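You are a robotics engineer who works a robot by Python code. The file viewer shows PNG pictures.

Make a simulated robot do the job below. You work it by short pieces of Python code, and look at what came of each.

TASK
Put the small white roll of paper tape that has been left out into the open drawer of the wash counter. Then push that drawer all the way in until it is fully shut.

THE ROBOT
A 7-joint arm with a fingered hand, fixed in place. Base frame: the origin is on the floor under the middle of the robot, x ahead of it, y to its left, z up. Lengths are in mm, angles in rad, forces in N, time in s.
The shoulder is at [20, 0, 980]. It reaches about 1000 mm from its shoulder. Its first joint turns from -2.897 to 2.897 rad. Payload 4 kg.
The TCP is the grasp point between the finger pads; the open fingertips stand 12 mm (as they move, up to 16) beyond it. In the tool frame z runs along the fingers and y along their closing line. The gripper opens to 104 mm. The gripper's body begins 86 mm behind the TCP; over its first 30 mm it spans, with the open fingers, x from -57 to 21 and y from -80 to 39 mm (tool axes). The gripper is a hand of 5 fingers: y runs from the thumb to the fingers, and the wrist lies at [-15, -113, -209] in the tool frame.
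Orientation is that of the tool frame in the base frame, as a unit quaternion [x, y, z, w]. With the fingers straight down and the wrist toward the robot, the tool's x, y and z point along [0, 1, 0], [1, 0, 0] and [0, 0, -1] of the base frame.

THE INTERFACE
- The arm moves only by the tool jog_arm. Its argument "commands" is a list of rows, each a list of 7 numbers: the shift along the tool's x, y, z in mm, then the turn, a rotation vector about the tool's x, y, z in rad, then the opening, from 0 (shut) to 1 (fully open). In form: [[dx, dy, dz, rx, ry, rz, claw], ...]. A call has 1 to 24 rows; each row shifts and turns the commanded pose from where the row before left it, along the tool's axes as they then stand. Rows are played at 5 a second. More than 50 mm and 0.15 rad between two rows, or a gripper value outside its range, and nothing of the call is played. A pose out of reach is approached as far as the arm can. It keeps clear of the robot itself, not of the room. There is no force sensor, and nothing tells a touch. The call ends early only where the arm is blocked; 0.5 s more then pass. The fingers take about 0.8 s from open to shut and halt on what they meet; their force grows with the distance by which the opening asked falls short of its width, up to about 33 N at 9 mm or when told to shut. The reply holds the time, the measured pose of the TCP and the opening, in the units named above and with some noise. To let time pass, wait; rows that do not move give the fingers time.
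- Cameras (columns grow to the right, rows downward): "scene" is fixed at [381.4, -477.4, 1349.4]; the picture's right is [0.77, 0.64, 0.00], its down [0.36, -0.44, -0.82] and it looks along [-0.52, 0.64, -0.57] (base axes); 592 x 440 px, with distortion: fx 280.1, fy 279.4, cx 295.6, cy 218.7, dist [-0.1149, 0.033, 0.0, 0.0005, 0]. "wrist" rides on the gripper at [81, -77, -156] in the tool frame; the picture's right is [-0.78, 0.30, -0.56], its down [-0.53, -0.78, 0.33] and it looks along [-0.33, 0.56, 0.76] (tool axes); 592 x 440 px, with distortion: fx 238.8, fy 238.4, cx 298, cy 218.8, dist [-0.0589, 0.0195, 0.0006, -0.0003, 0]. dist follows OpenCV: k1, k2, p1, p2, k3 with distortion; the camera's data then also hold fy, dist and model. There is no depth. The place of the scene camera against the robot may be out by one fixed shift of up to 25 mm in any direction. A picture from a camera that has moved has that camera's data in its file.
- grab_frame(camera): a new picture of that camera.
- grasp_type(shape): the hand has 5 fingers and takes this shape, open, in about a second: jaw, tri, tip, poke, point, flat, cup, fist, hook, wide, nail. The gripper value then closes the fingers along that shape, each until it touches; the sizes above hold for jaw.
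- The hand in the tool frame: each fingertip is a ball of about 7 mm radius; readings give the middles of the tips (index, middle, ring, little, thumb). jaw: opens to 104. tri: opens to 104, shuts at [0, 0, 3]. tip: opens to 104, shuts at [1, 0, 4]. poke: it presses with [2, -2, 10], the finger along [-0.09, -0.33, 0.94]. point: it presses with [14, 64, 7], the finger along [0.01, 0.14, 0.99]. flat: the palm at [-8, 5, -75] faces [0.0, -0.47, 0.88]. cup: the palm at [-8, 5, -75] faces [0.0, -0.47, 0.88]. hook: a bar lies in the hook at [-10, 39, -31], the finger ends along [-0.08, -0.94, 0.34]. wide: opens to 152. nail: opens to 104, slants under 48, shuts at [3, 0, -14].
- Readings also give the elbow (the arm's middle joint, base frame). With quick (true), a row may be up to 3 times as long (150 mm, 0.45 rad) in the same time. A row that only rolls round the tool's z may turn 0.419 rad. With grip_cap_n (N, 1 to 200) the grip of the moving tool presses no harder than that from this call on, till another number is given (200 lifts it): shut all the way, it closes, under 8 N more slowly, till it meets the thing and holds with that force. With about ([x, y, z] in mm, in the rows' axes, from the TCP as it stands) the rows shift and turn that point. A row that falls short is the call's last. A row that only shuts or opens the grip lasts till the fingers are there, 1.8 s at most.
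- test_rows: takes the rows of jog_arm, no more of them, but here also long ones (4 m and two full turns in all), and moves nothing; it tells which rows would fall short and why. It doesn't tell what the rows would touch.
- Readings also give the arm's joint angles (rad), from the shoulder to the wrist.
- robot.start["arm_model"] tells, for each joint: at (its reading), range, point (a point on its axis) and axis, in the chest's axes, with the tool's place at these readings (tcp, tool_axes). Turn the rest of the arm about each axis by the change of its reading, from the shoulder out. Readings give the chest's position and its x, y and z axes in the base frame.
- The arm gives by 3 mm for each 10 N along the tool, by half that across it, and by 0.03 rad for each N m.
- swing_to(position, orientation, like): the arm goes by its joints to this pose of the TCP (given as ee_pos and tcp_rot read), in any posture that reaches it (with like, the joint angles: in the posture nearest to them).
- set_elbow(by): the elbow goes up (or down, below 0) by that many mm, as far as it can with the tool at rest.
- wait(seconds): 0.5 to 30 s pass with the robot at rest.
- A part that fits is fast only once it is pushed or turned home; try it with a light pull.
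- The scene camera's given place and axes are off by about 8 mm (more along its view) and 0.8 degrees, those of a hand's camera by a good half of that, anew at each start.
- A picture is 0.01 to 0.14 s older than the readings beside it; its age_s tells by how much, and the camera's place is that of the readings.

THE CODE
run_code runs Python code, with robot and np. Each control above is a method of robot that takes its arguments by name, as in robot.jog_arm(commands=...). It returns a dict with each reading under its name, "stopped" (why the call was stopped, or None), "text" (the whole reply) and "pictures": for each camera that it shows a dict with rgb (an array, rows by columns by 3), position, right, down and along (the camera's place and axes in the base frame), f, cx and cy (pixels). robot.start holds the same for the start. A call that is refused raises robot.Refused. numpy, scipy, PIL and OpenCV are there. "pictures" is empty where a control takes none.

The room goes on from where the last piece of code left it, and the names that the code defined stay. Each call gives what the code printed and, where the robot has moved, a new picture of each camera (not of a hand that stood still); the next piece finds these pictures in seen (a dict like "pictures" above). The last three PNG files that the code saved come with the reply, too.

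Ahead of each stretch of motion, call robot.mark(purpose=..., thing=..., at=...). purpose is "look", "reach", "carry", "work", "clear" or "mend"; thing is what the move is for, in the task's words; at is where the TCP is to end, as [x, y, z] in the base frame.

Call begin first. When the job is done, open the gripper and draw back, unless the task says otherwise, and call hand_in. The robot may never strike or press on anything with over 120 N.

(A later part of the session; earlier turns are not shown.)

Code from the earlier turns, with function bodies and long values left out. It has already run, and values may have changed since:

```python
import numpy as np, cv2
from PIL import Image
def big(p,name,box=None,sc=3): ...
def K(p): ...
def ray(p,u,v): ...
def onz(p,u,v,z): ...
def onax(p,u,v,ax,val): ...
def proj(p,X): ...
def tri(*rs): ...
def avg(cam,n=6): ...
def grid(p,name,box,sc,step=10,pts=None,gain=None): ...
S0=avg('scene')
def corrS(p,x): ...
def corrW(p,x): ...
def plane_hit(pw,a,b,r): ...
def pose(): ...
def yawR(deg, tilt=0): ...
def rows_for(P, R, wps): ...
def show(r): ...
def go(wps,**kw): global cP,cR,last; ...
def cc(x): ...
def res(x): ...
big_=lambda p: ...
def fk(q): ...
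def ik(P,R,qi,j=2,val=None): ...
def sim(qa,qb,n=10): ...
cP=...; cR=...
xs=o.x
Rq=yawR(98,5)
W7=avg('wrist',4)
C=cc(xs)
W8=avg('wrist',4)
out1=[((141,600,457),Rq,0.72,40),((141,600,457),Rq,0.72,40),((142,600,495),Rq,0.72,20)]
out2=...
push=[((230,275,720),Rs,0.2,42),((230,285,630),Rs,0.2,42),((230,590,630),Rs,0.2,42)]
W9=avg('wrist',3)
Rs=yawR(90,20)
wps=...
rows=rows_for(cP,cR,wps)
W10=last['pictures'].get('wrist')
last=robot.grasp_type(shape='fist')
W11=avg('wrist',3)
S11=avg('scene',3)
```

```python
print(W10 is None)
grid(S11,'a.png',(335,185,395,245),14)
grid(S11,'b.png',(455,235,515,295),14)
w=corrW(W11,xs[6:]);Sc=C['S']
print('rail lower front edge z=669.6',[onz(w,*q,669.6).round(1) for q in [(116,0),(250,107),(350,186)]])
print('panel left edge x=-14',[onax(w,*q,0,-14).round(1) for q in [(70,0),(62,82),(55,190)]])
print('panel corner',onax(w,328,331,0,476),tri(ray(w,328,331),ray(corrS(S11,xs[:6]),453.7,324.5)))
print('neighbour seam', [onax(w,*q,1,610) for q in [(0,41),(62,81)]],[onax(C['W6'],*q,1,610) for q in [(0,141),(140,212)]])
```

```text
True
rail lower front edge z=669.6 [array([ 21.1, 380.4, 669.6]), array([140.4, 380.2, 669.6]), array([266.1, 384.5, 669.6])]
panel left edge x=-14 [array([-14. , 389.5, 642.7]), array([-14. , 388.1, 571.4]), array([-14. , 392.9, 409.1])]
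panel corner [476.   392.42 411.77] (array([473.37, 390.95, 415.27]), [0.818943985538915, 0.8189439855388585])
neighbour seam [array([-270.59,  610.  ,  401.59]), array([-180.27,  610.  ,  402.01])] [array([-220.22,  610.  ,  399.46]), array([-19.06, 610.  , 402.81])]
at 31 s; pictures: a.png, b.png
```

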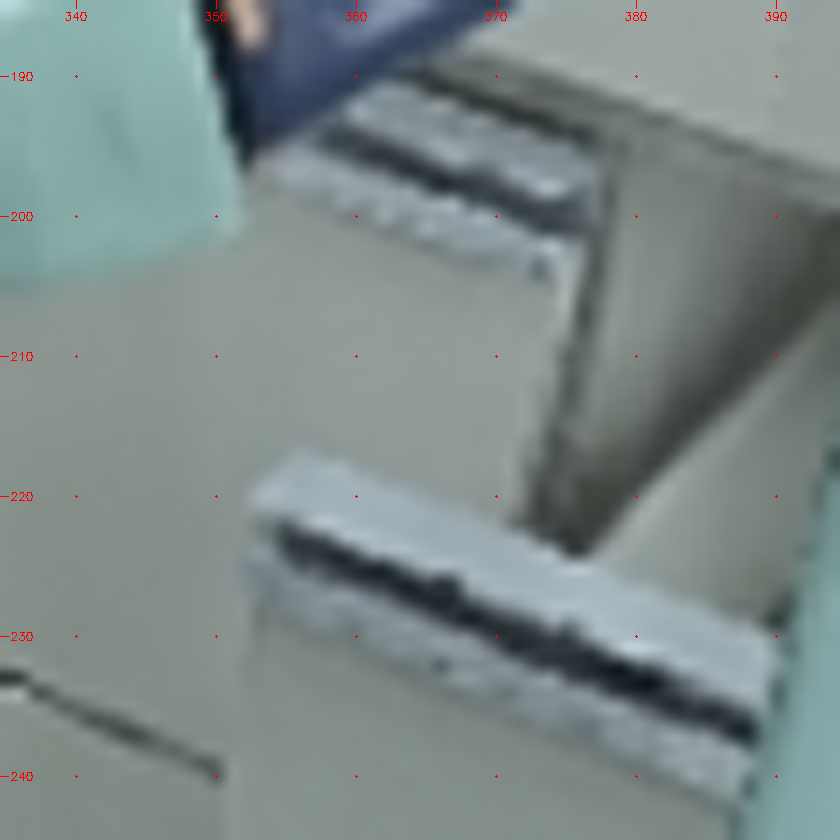

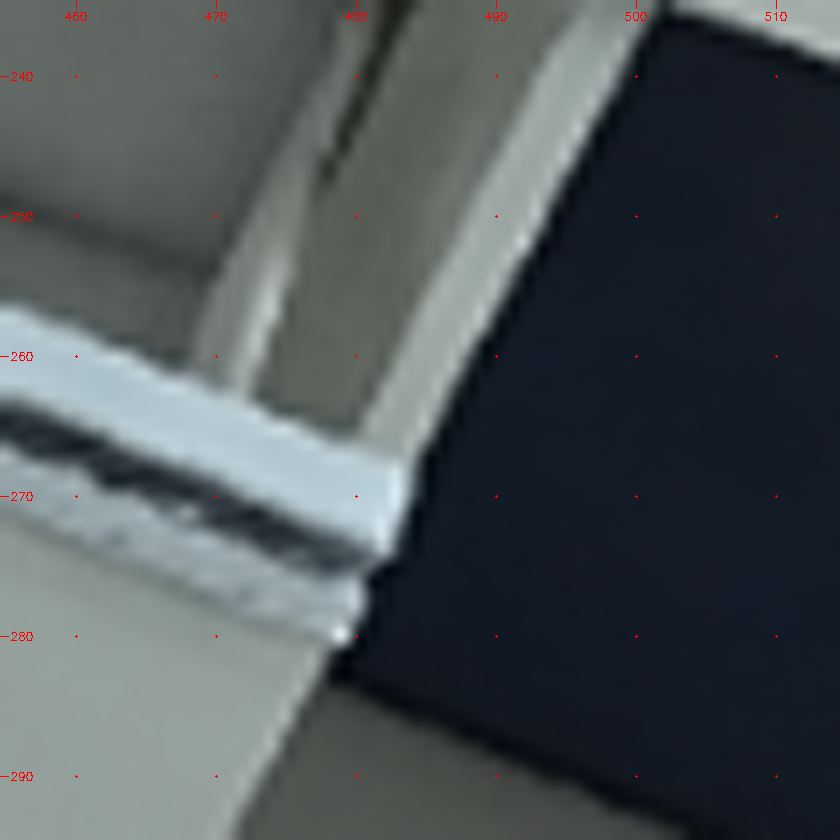

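```python
wps=[((240,350,585),Rs,1,28),((240,380,580),Rs,1,12),((240,545,580),Rs,1,24),((240,570,580),Rs,1,10)]
t=robot.test_rows(commands=rows_for(cP,cR,wps+[((240,600,580),Rs,1,30)]))['text'];print(t)
assert t.startswith('every row')
robot.mark(purpose='work',thing='open drawer of the wash counter',at=[240,592,580])
go(wps)
W12=avg('wrist',4);S12=avg('scene',4)
grid(W12,'a.png',(0,0,440,440),2.6,step=20);big(S12,'b.png',(320,150,520,350),5)
```

```text
every row is in reach
fingertips at the last pose, as now bent (base frame): [[234.0, 576.0, 630.0], [250.0, 573.0, 628.0], [265.0, 570.0, 629.0], [278.0, 568.0, 633.0], [218.0, 612.0, 604.0]]
time: 34.7
ee_pos: [240.9, 568.1, 576.5]
tcp_rot: [0.0, 0.985, 0.173, -0.002]
width: 96.0
shape: fist
fingertips: [[6.5, -5.3, -58.4], [-10.4, -7.0, -58.3], [-25.0, -10.3, -62.1], [-37.4, -10.5, -66.8], [19.6, 18.4, -19.4]]
joint angles: [-1.306, 1.288, -0.337, 1.641, 2.541, 0.941, -2.663]
elbow: [119.3, 350.8, 1084.3]
joints allow a turn about the tool's z of: [0.175, -1.571]
chest position: [-1.2, 0.5, 980.3]
chest axes: [[1.0, 0.0, 0.0], [0.0, 1.0, -0.0001], [0.0, 0.0001, 1.0]] 
stopped: None err [ 0.9 -1.9 -3.5] rot err mrad [-1.34  3.94  0.69]
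at 35 s; pictures: scene, wrist, a.png, b.png
```

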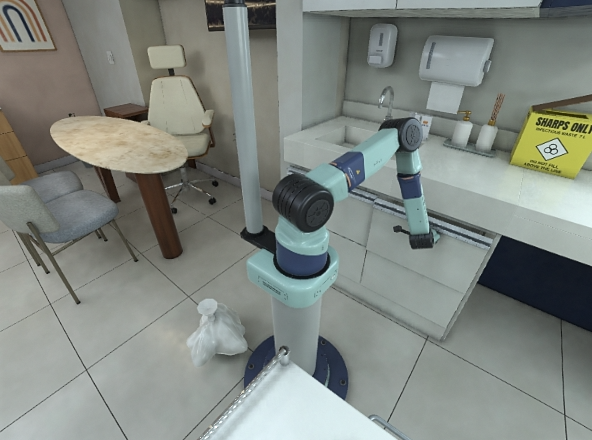

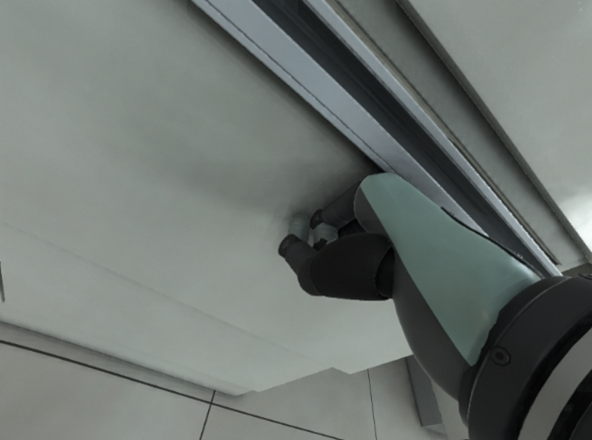

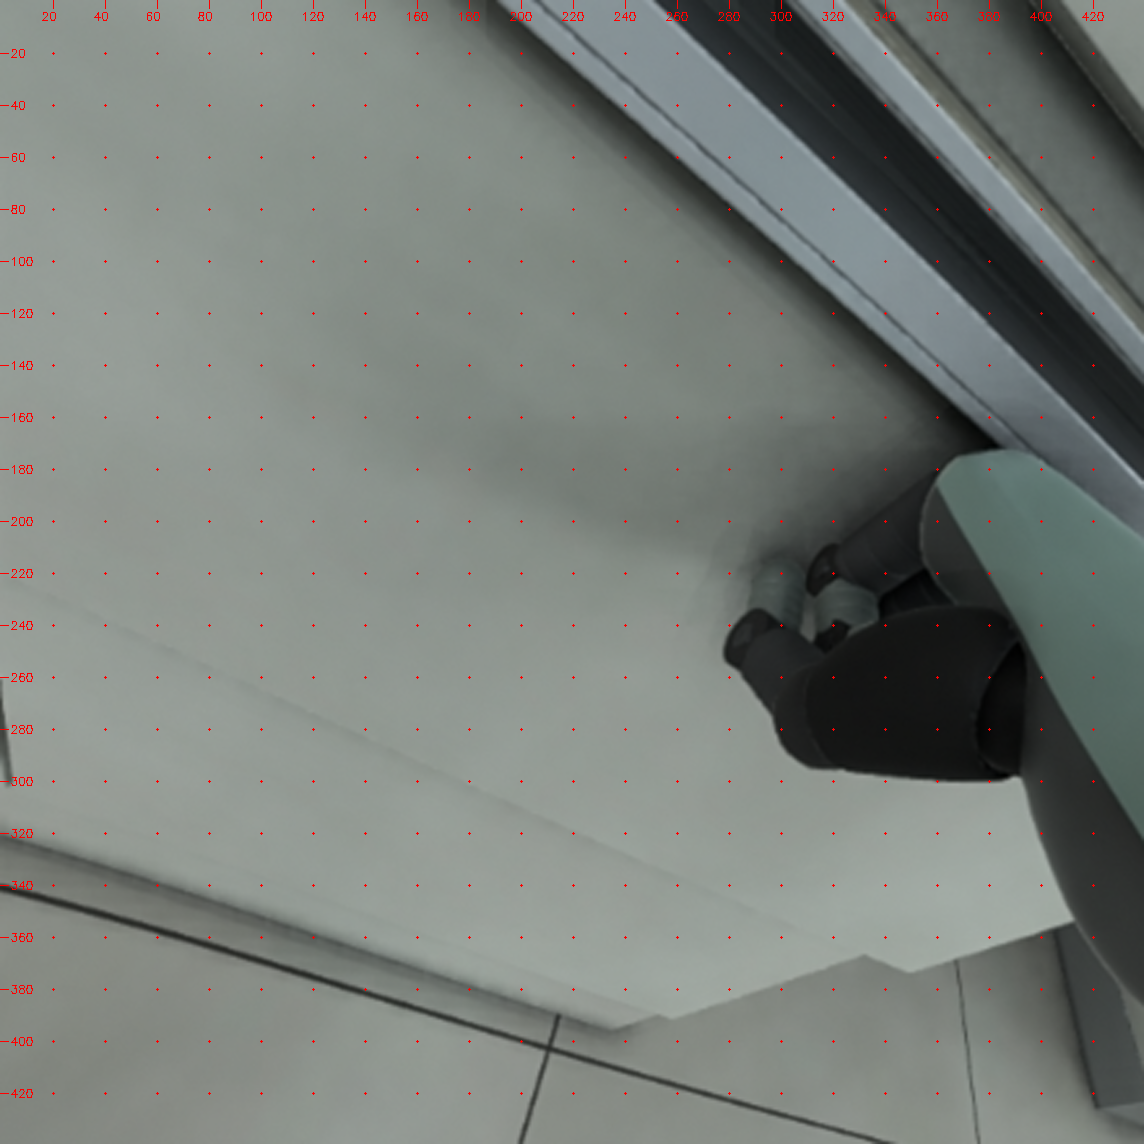

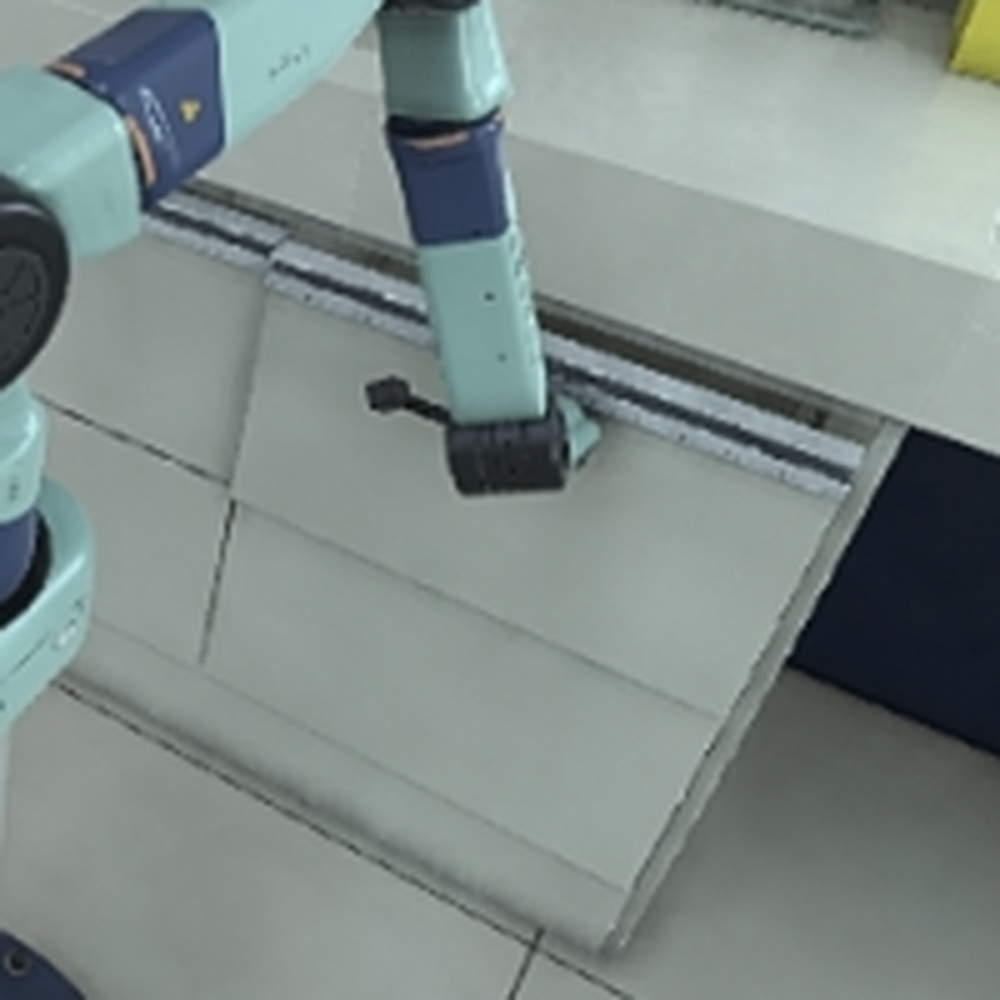

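```python
w=corrW(W12,xs[6:])
print(onax(w,349.5,373.3,0,476),onax(w,332,366.8,0,476),onax(w,258,391,0,476),onax(w,412,354,0,476))
print(onax(w,349.5,373.3,2,408),onax(w,0,261,0,-16),onax(w,3.5,301,0,-16))
grid(W12,'a.png',(230,330,430,410),6,gain=0.5)
```

```text
[476.   589.56 409.21] [476.   608.02 369.82] [476.   609.09 126.91] [476.   588.96 522.46]
[477.34 590.17 408.  ] [-16.   608.71 264.44] [-16.   606.32 135.31]
at 35 s; pictures: a.png
```

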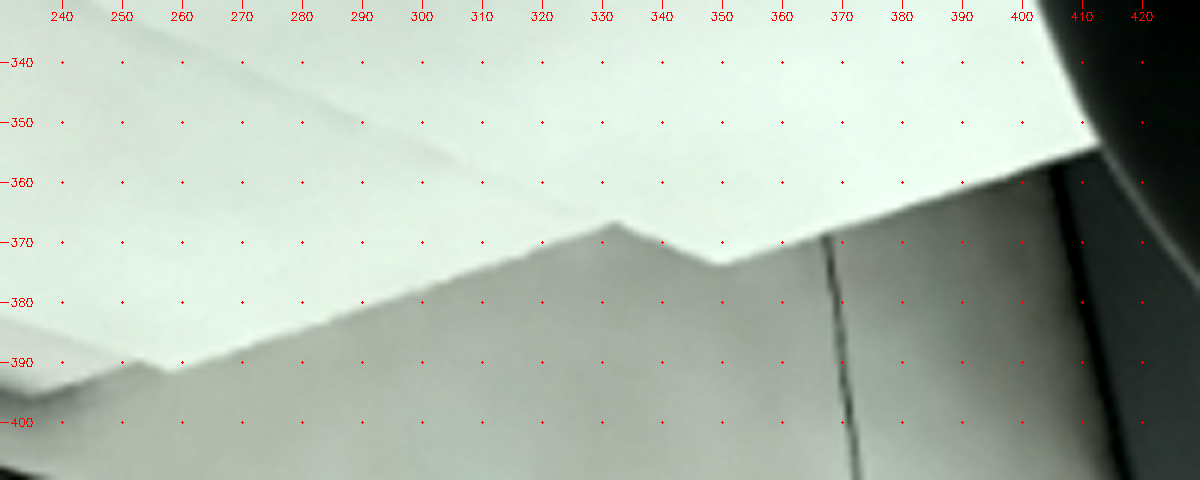

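```python
robot.mark(purpose='work',thing='open drawer of the wash counter',at=[240,592,580])
go([((240,585,580),Rs,1,7.5),((240,592,580),Rs,1,3.5)])
W13=avg('wrist',4);S13=avg('scene',4)
grid(W13,'a.png',(200,330,430,430),5,gain=0.5);big(S13,'b.png',(320,150,520,350),5)
```

```text
time: 36.0
ee_pos: [241.4, 588.5, 578.1]
tcp_rot: [0.002, 0.983, 0.181, -0.001]
width: 96.0
shape: fist
fingertips: [[6.5, -5.3, -58.4], [-10.0, -7.8, -57.6], [-25.0, -10.3, -62.1], [-37.4, -10.5, -66.8], [20.3, 17.6, -20.0]]
joint angles: [-1.309, 1.3, -0.328, 1.59, 2.553, 0.915, -2.653]
elbow: [114.6, 352.7, 1079.4]
joints allow a turn about the tool's z of: [0.175, -1.745]
chest position: [-1.2, 0.3, 980.3]
chest axes: [[1.0, 0.0, 0.0], [0.0, 1.0, 0.0001], [0.0, -0.0001, 1.0]] 
stopped: None err [ 1.4 -3.5 -1.9] rot err mrad [15.12  2.67 -3.59]
at 36 s; pictures: scene, wrist, a.png, b.png
```

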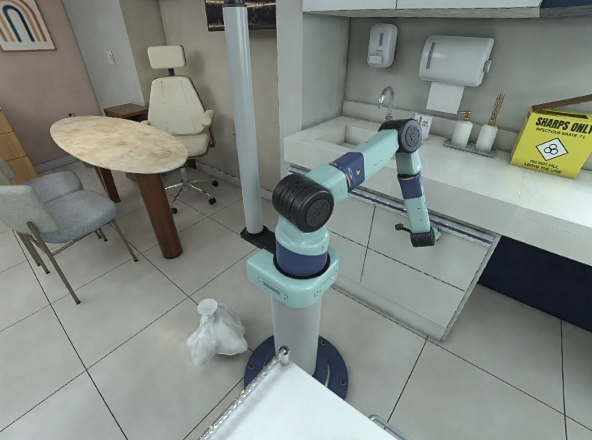

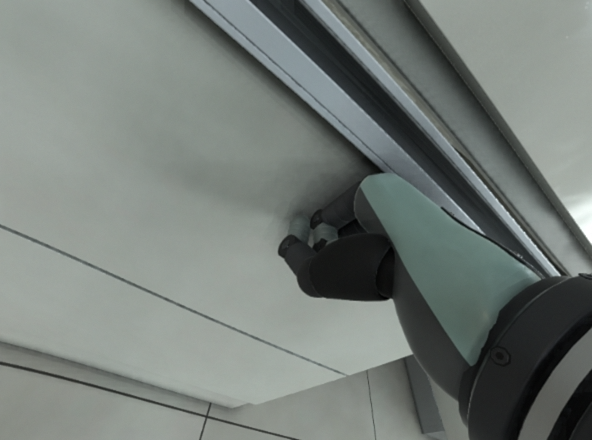

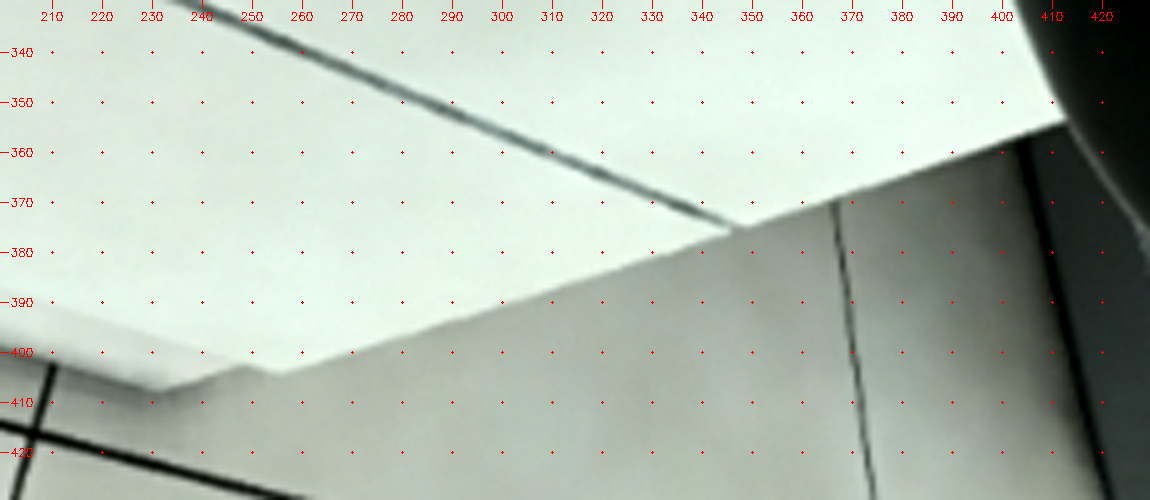

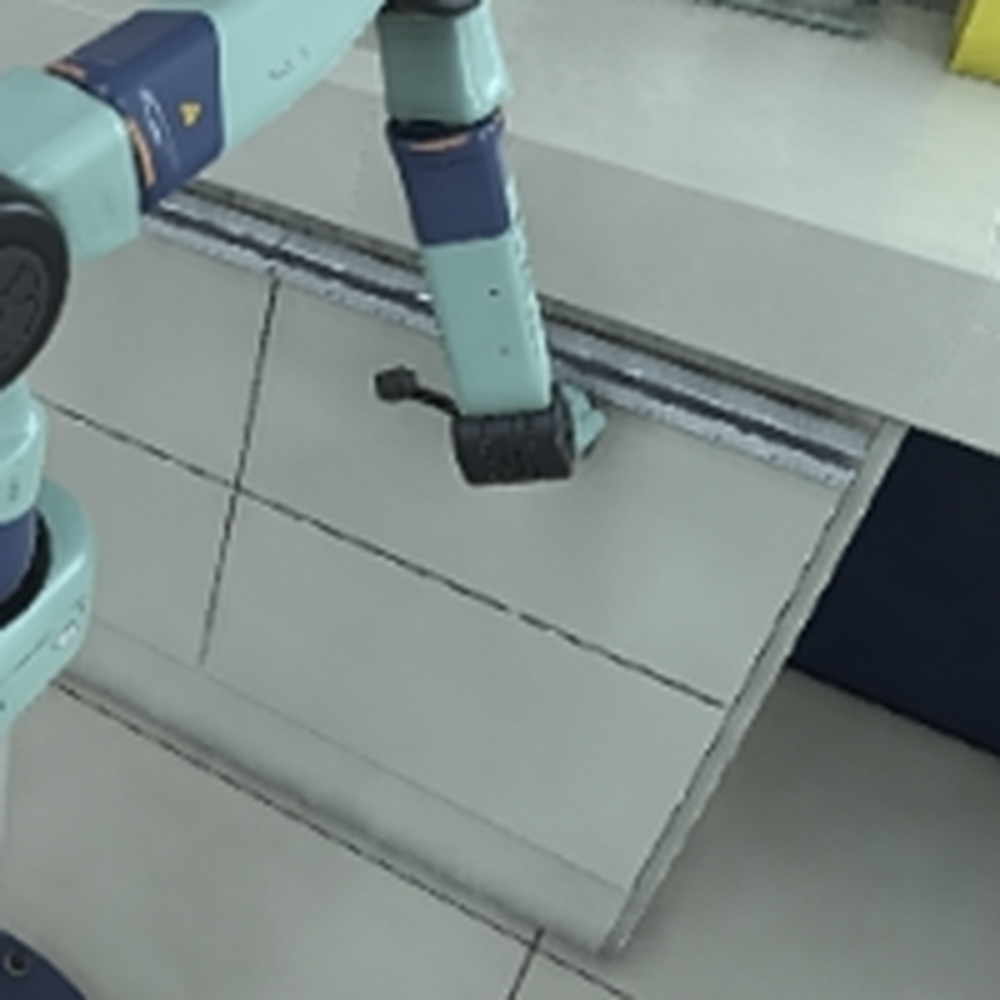

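```python
robot.mark(purpose='clear',thing='drawer of the wash counter',at=[240,420,680])
go([((240,560,585),Rs,1,33),((240,420,680),yawR(88,12),1,42)])
last=robot.grasp_type(shape='jaw');print(last['text'])
W14=avg('wrist',4);S14=avg('scene',4)
big(W14,'a.png',None,2);big(S14,'b.png',(320,70,592,350),4)
w=corrW(W14,xs[6:])
d=np.abs(S14['rgb']-S0['rgb']).mean(2);Image.fromarray((d*4).clip(0,255).astype(np.uint8)).resize((1184,880)).save('c.png')
```

```text
time: 37.9
ee_pos: [239.6, 418.9, 680.2]
tcp_rot: [0.018, 0.994, 0.104, 0.001]
width: 96.0
shape: fist
fingertips: [[6.5, -5.3, -58.4], [-10.0, -7.8, -57.6], [-25.0, -10.3, -62.1], [-37.4, -10.5, -66.8], [19.9, 17.7, -20.3]]
joint angles: [-1.288, 0.918, -0.473, 2.122, 2.318, 0.969, -2.651]
elbow: [102.3, 290.7, 1210.7]
joints allow a turn about the tool's z of: [0.524, -3.491]
chest position: [-1.2, 0.4, 980.3]
chest axes: [[1.0, 0.0, 0.0], [0.0, 1.0, 0.0], [0.0, 0.0, 1.0]] 
stopped: None err [-0.4 -1.1  0.2] rot err mrad [-0.91  1.79 -1.12]
time: 38.8
ee_pos: [239.6, 419.4, 680.3]
tcp_rot: [0.017, 0.994, 0.104, 0.001]
width: 92.7
shape: jaw
fingertips: [[5.8, 53.7, 5.0], [-11.4, 49.9, 5.0], [-28.3, 54.2, 1.0], [-43.6, 47.8, -14.3], [2.2, -53.7, 2.9]]
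joint angles: [-1.288, 0.918, -0.473, 2.122, 2.316, 0.969, -2.649]
elbow: [102.3, 290.7, 1210.7]
chest position: [-1.2, 0.4, 980.3]
chest axes: [[1.0, 0.0, 0.0], [0.0, 1.0, 0.0], [0.0, 0.0, 1.0]]
at 43 s; pictures: scene, wrist, a.png, b.png, c.png
```

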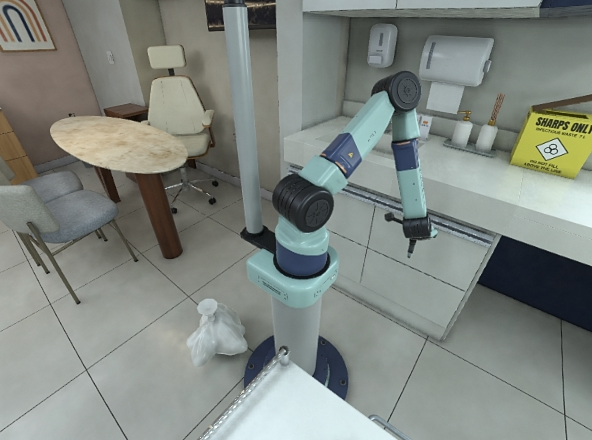

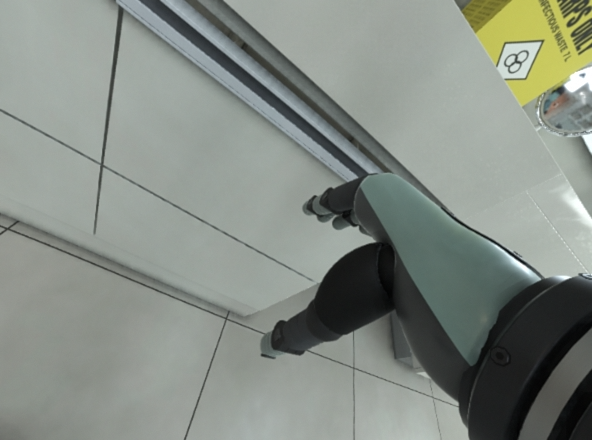

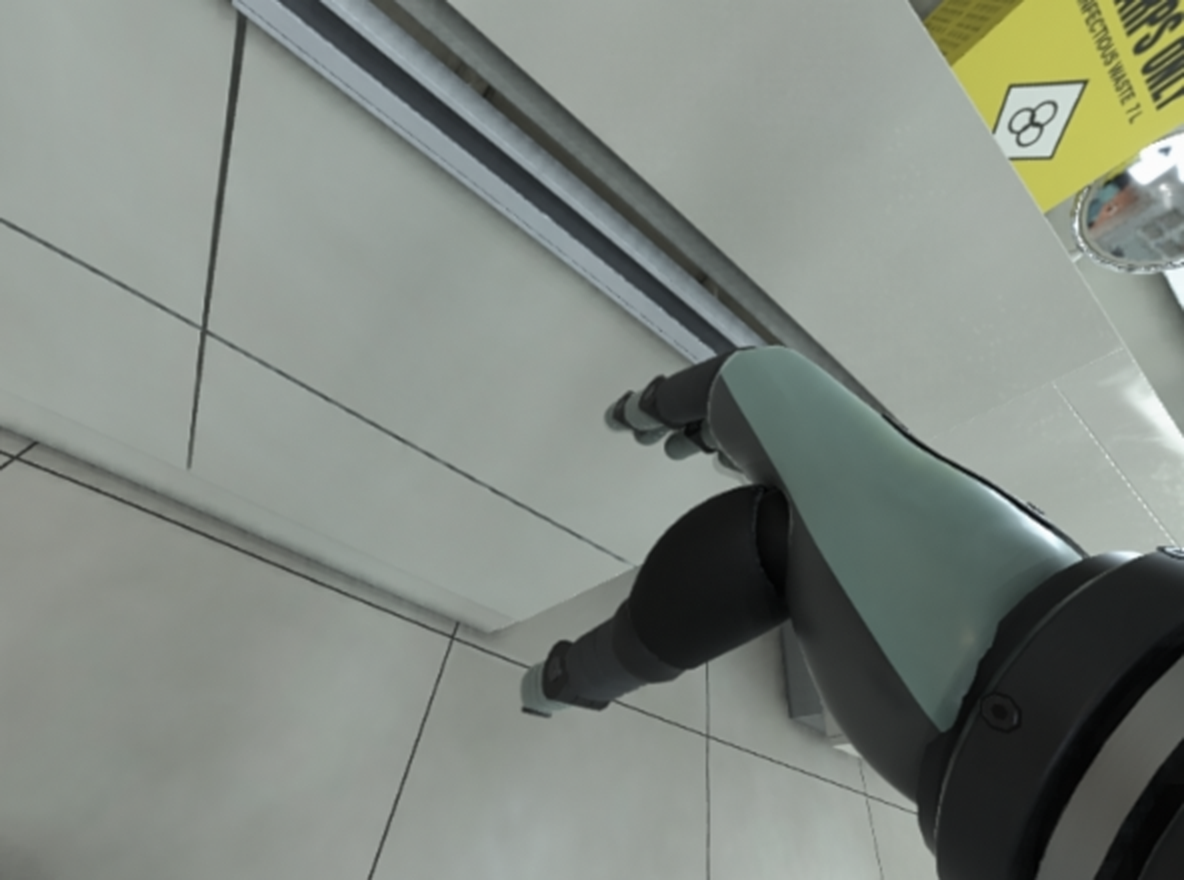

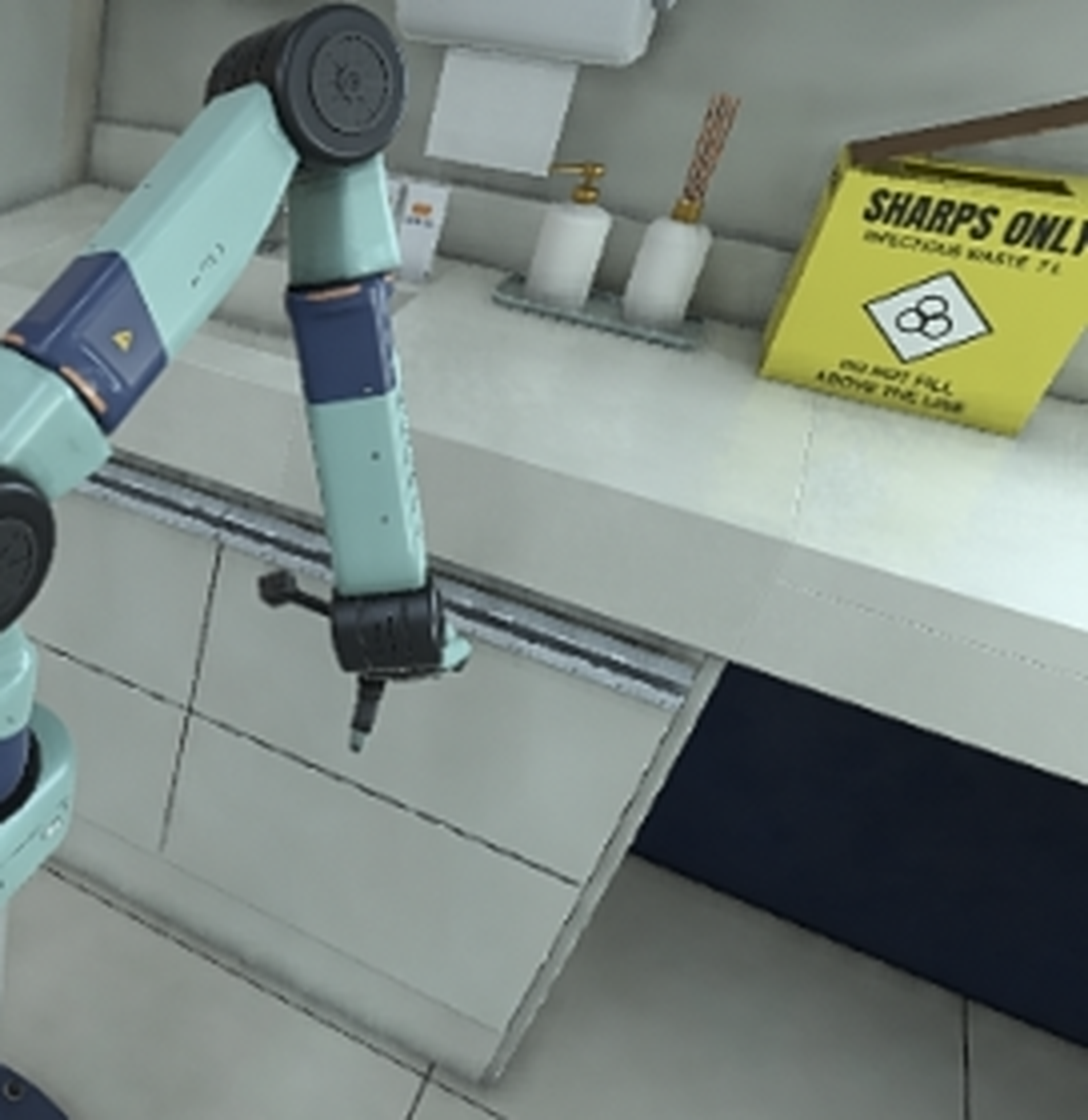

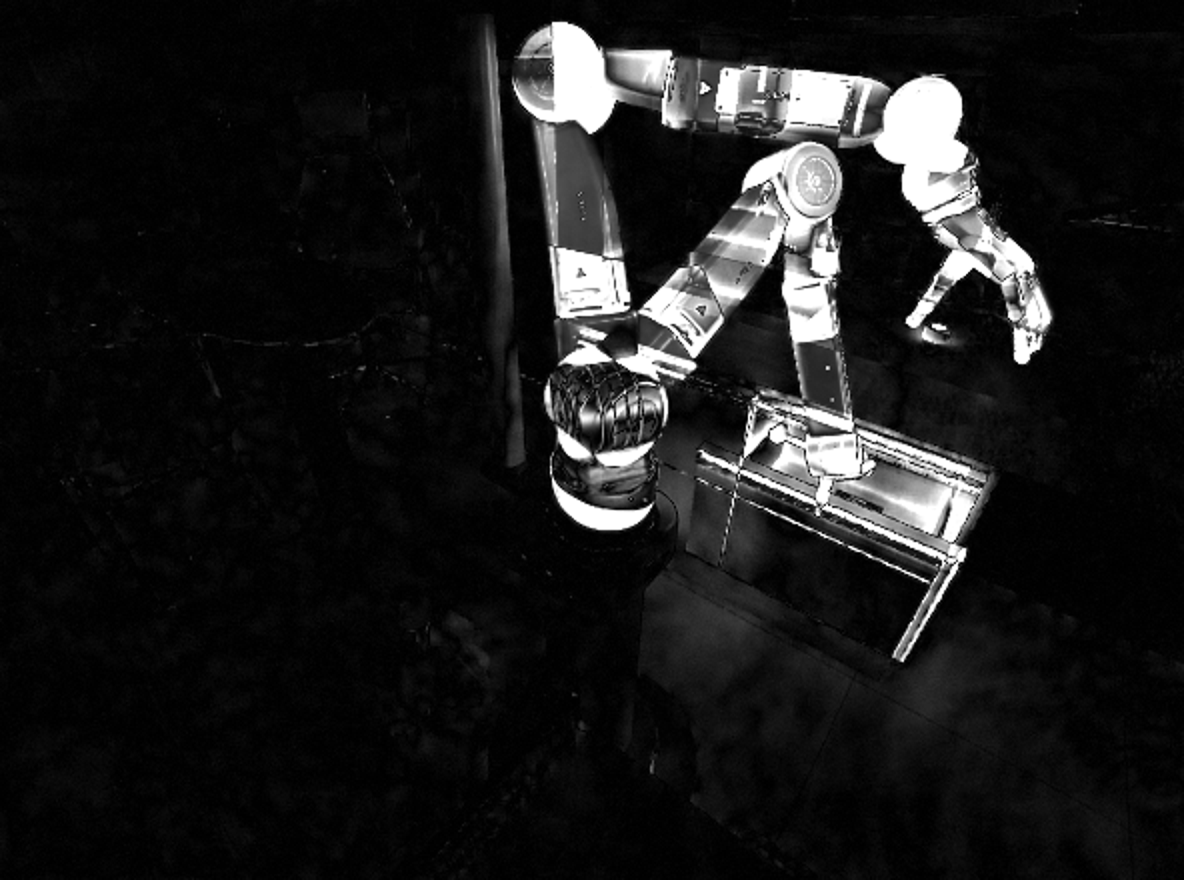

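Request:
hand_in()

```text
Handed in.
```

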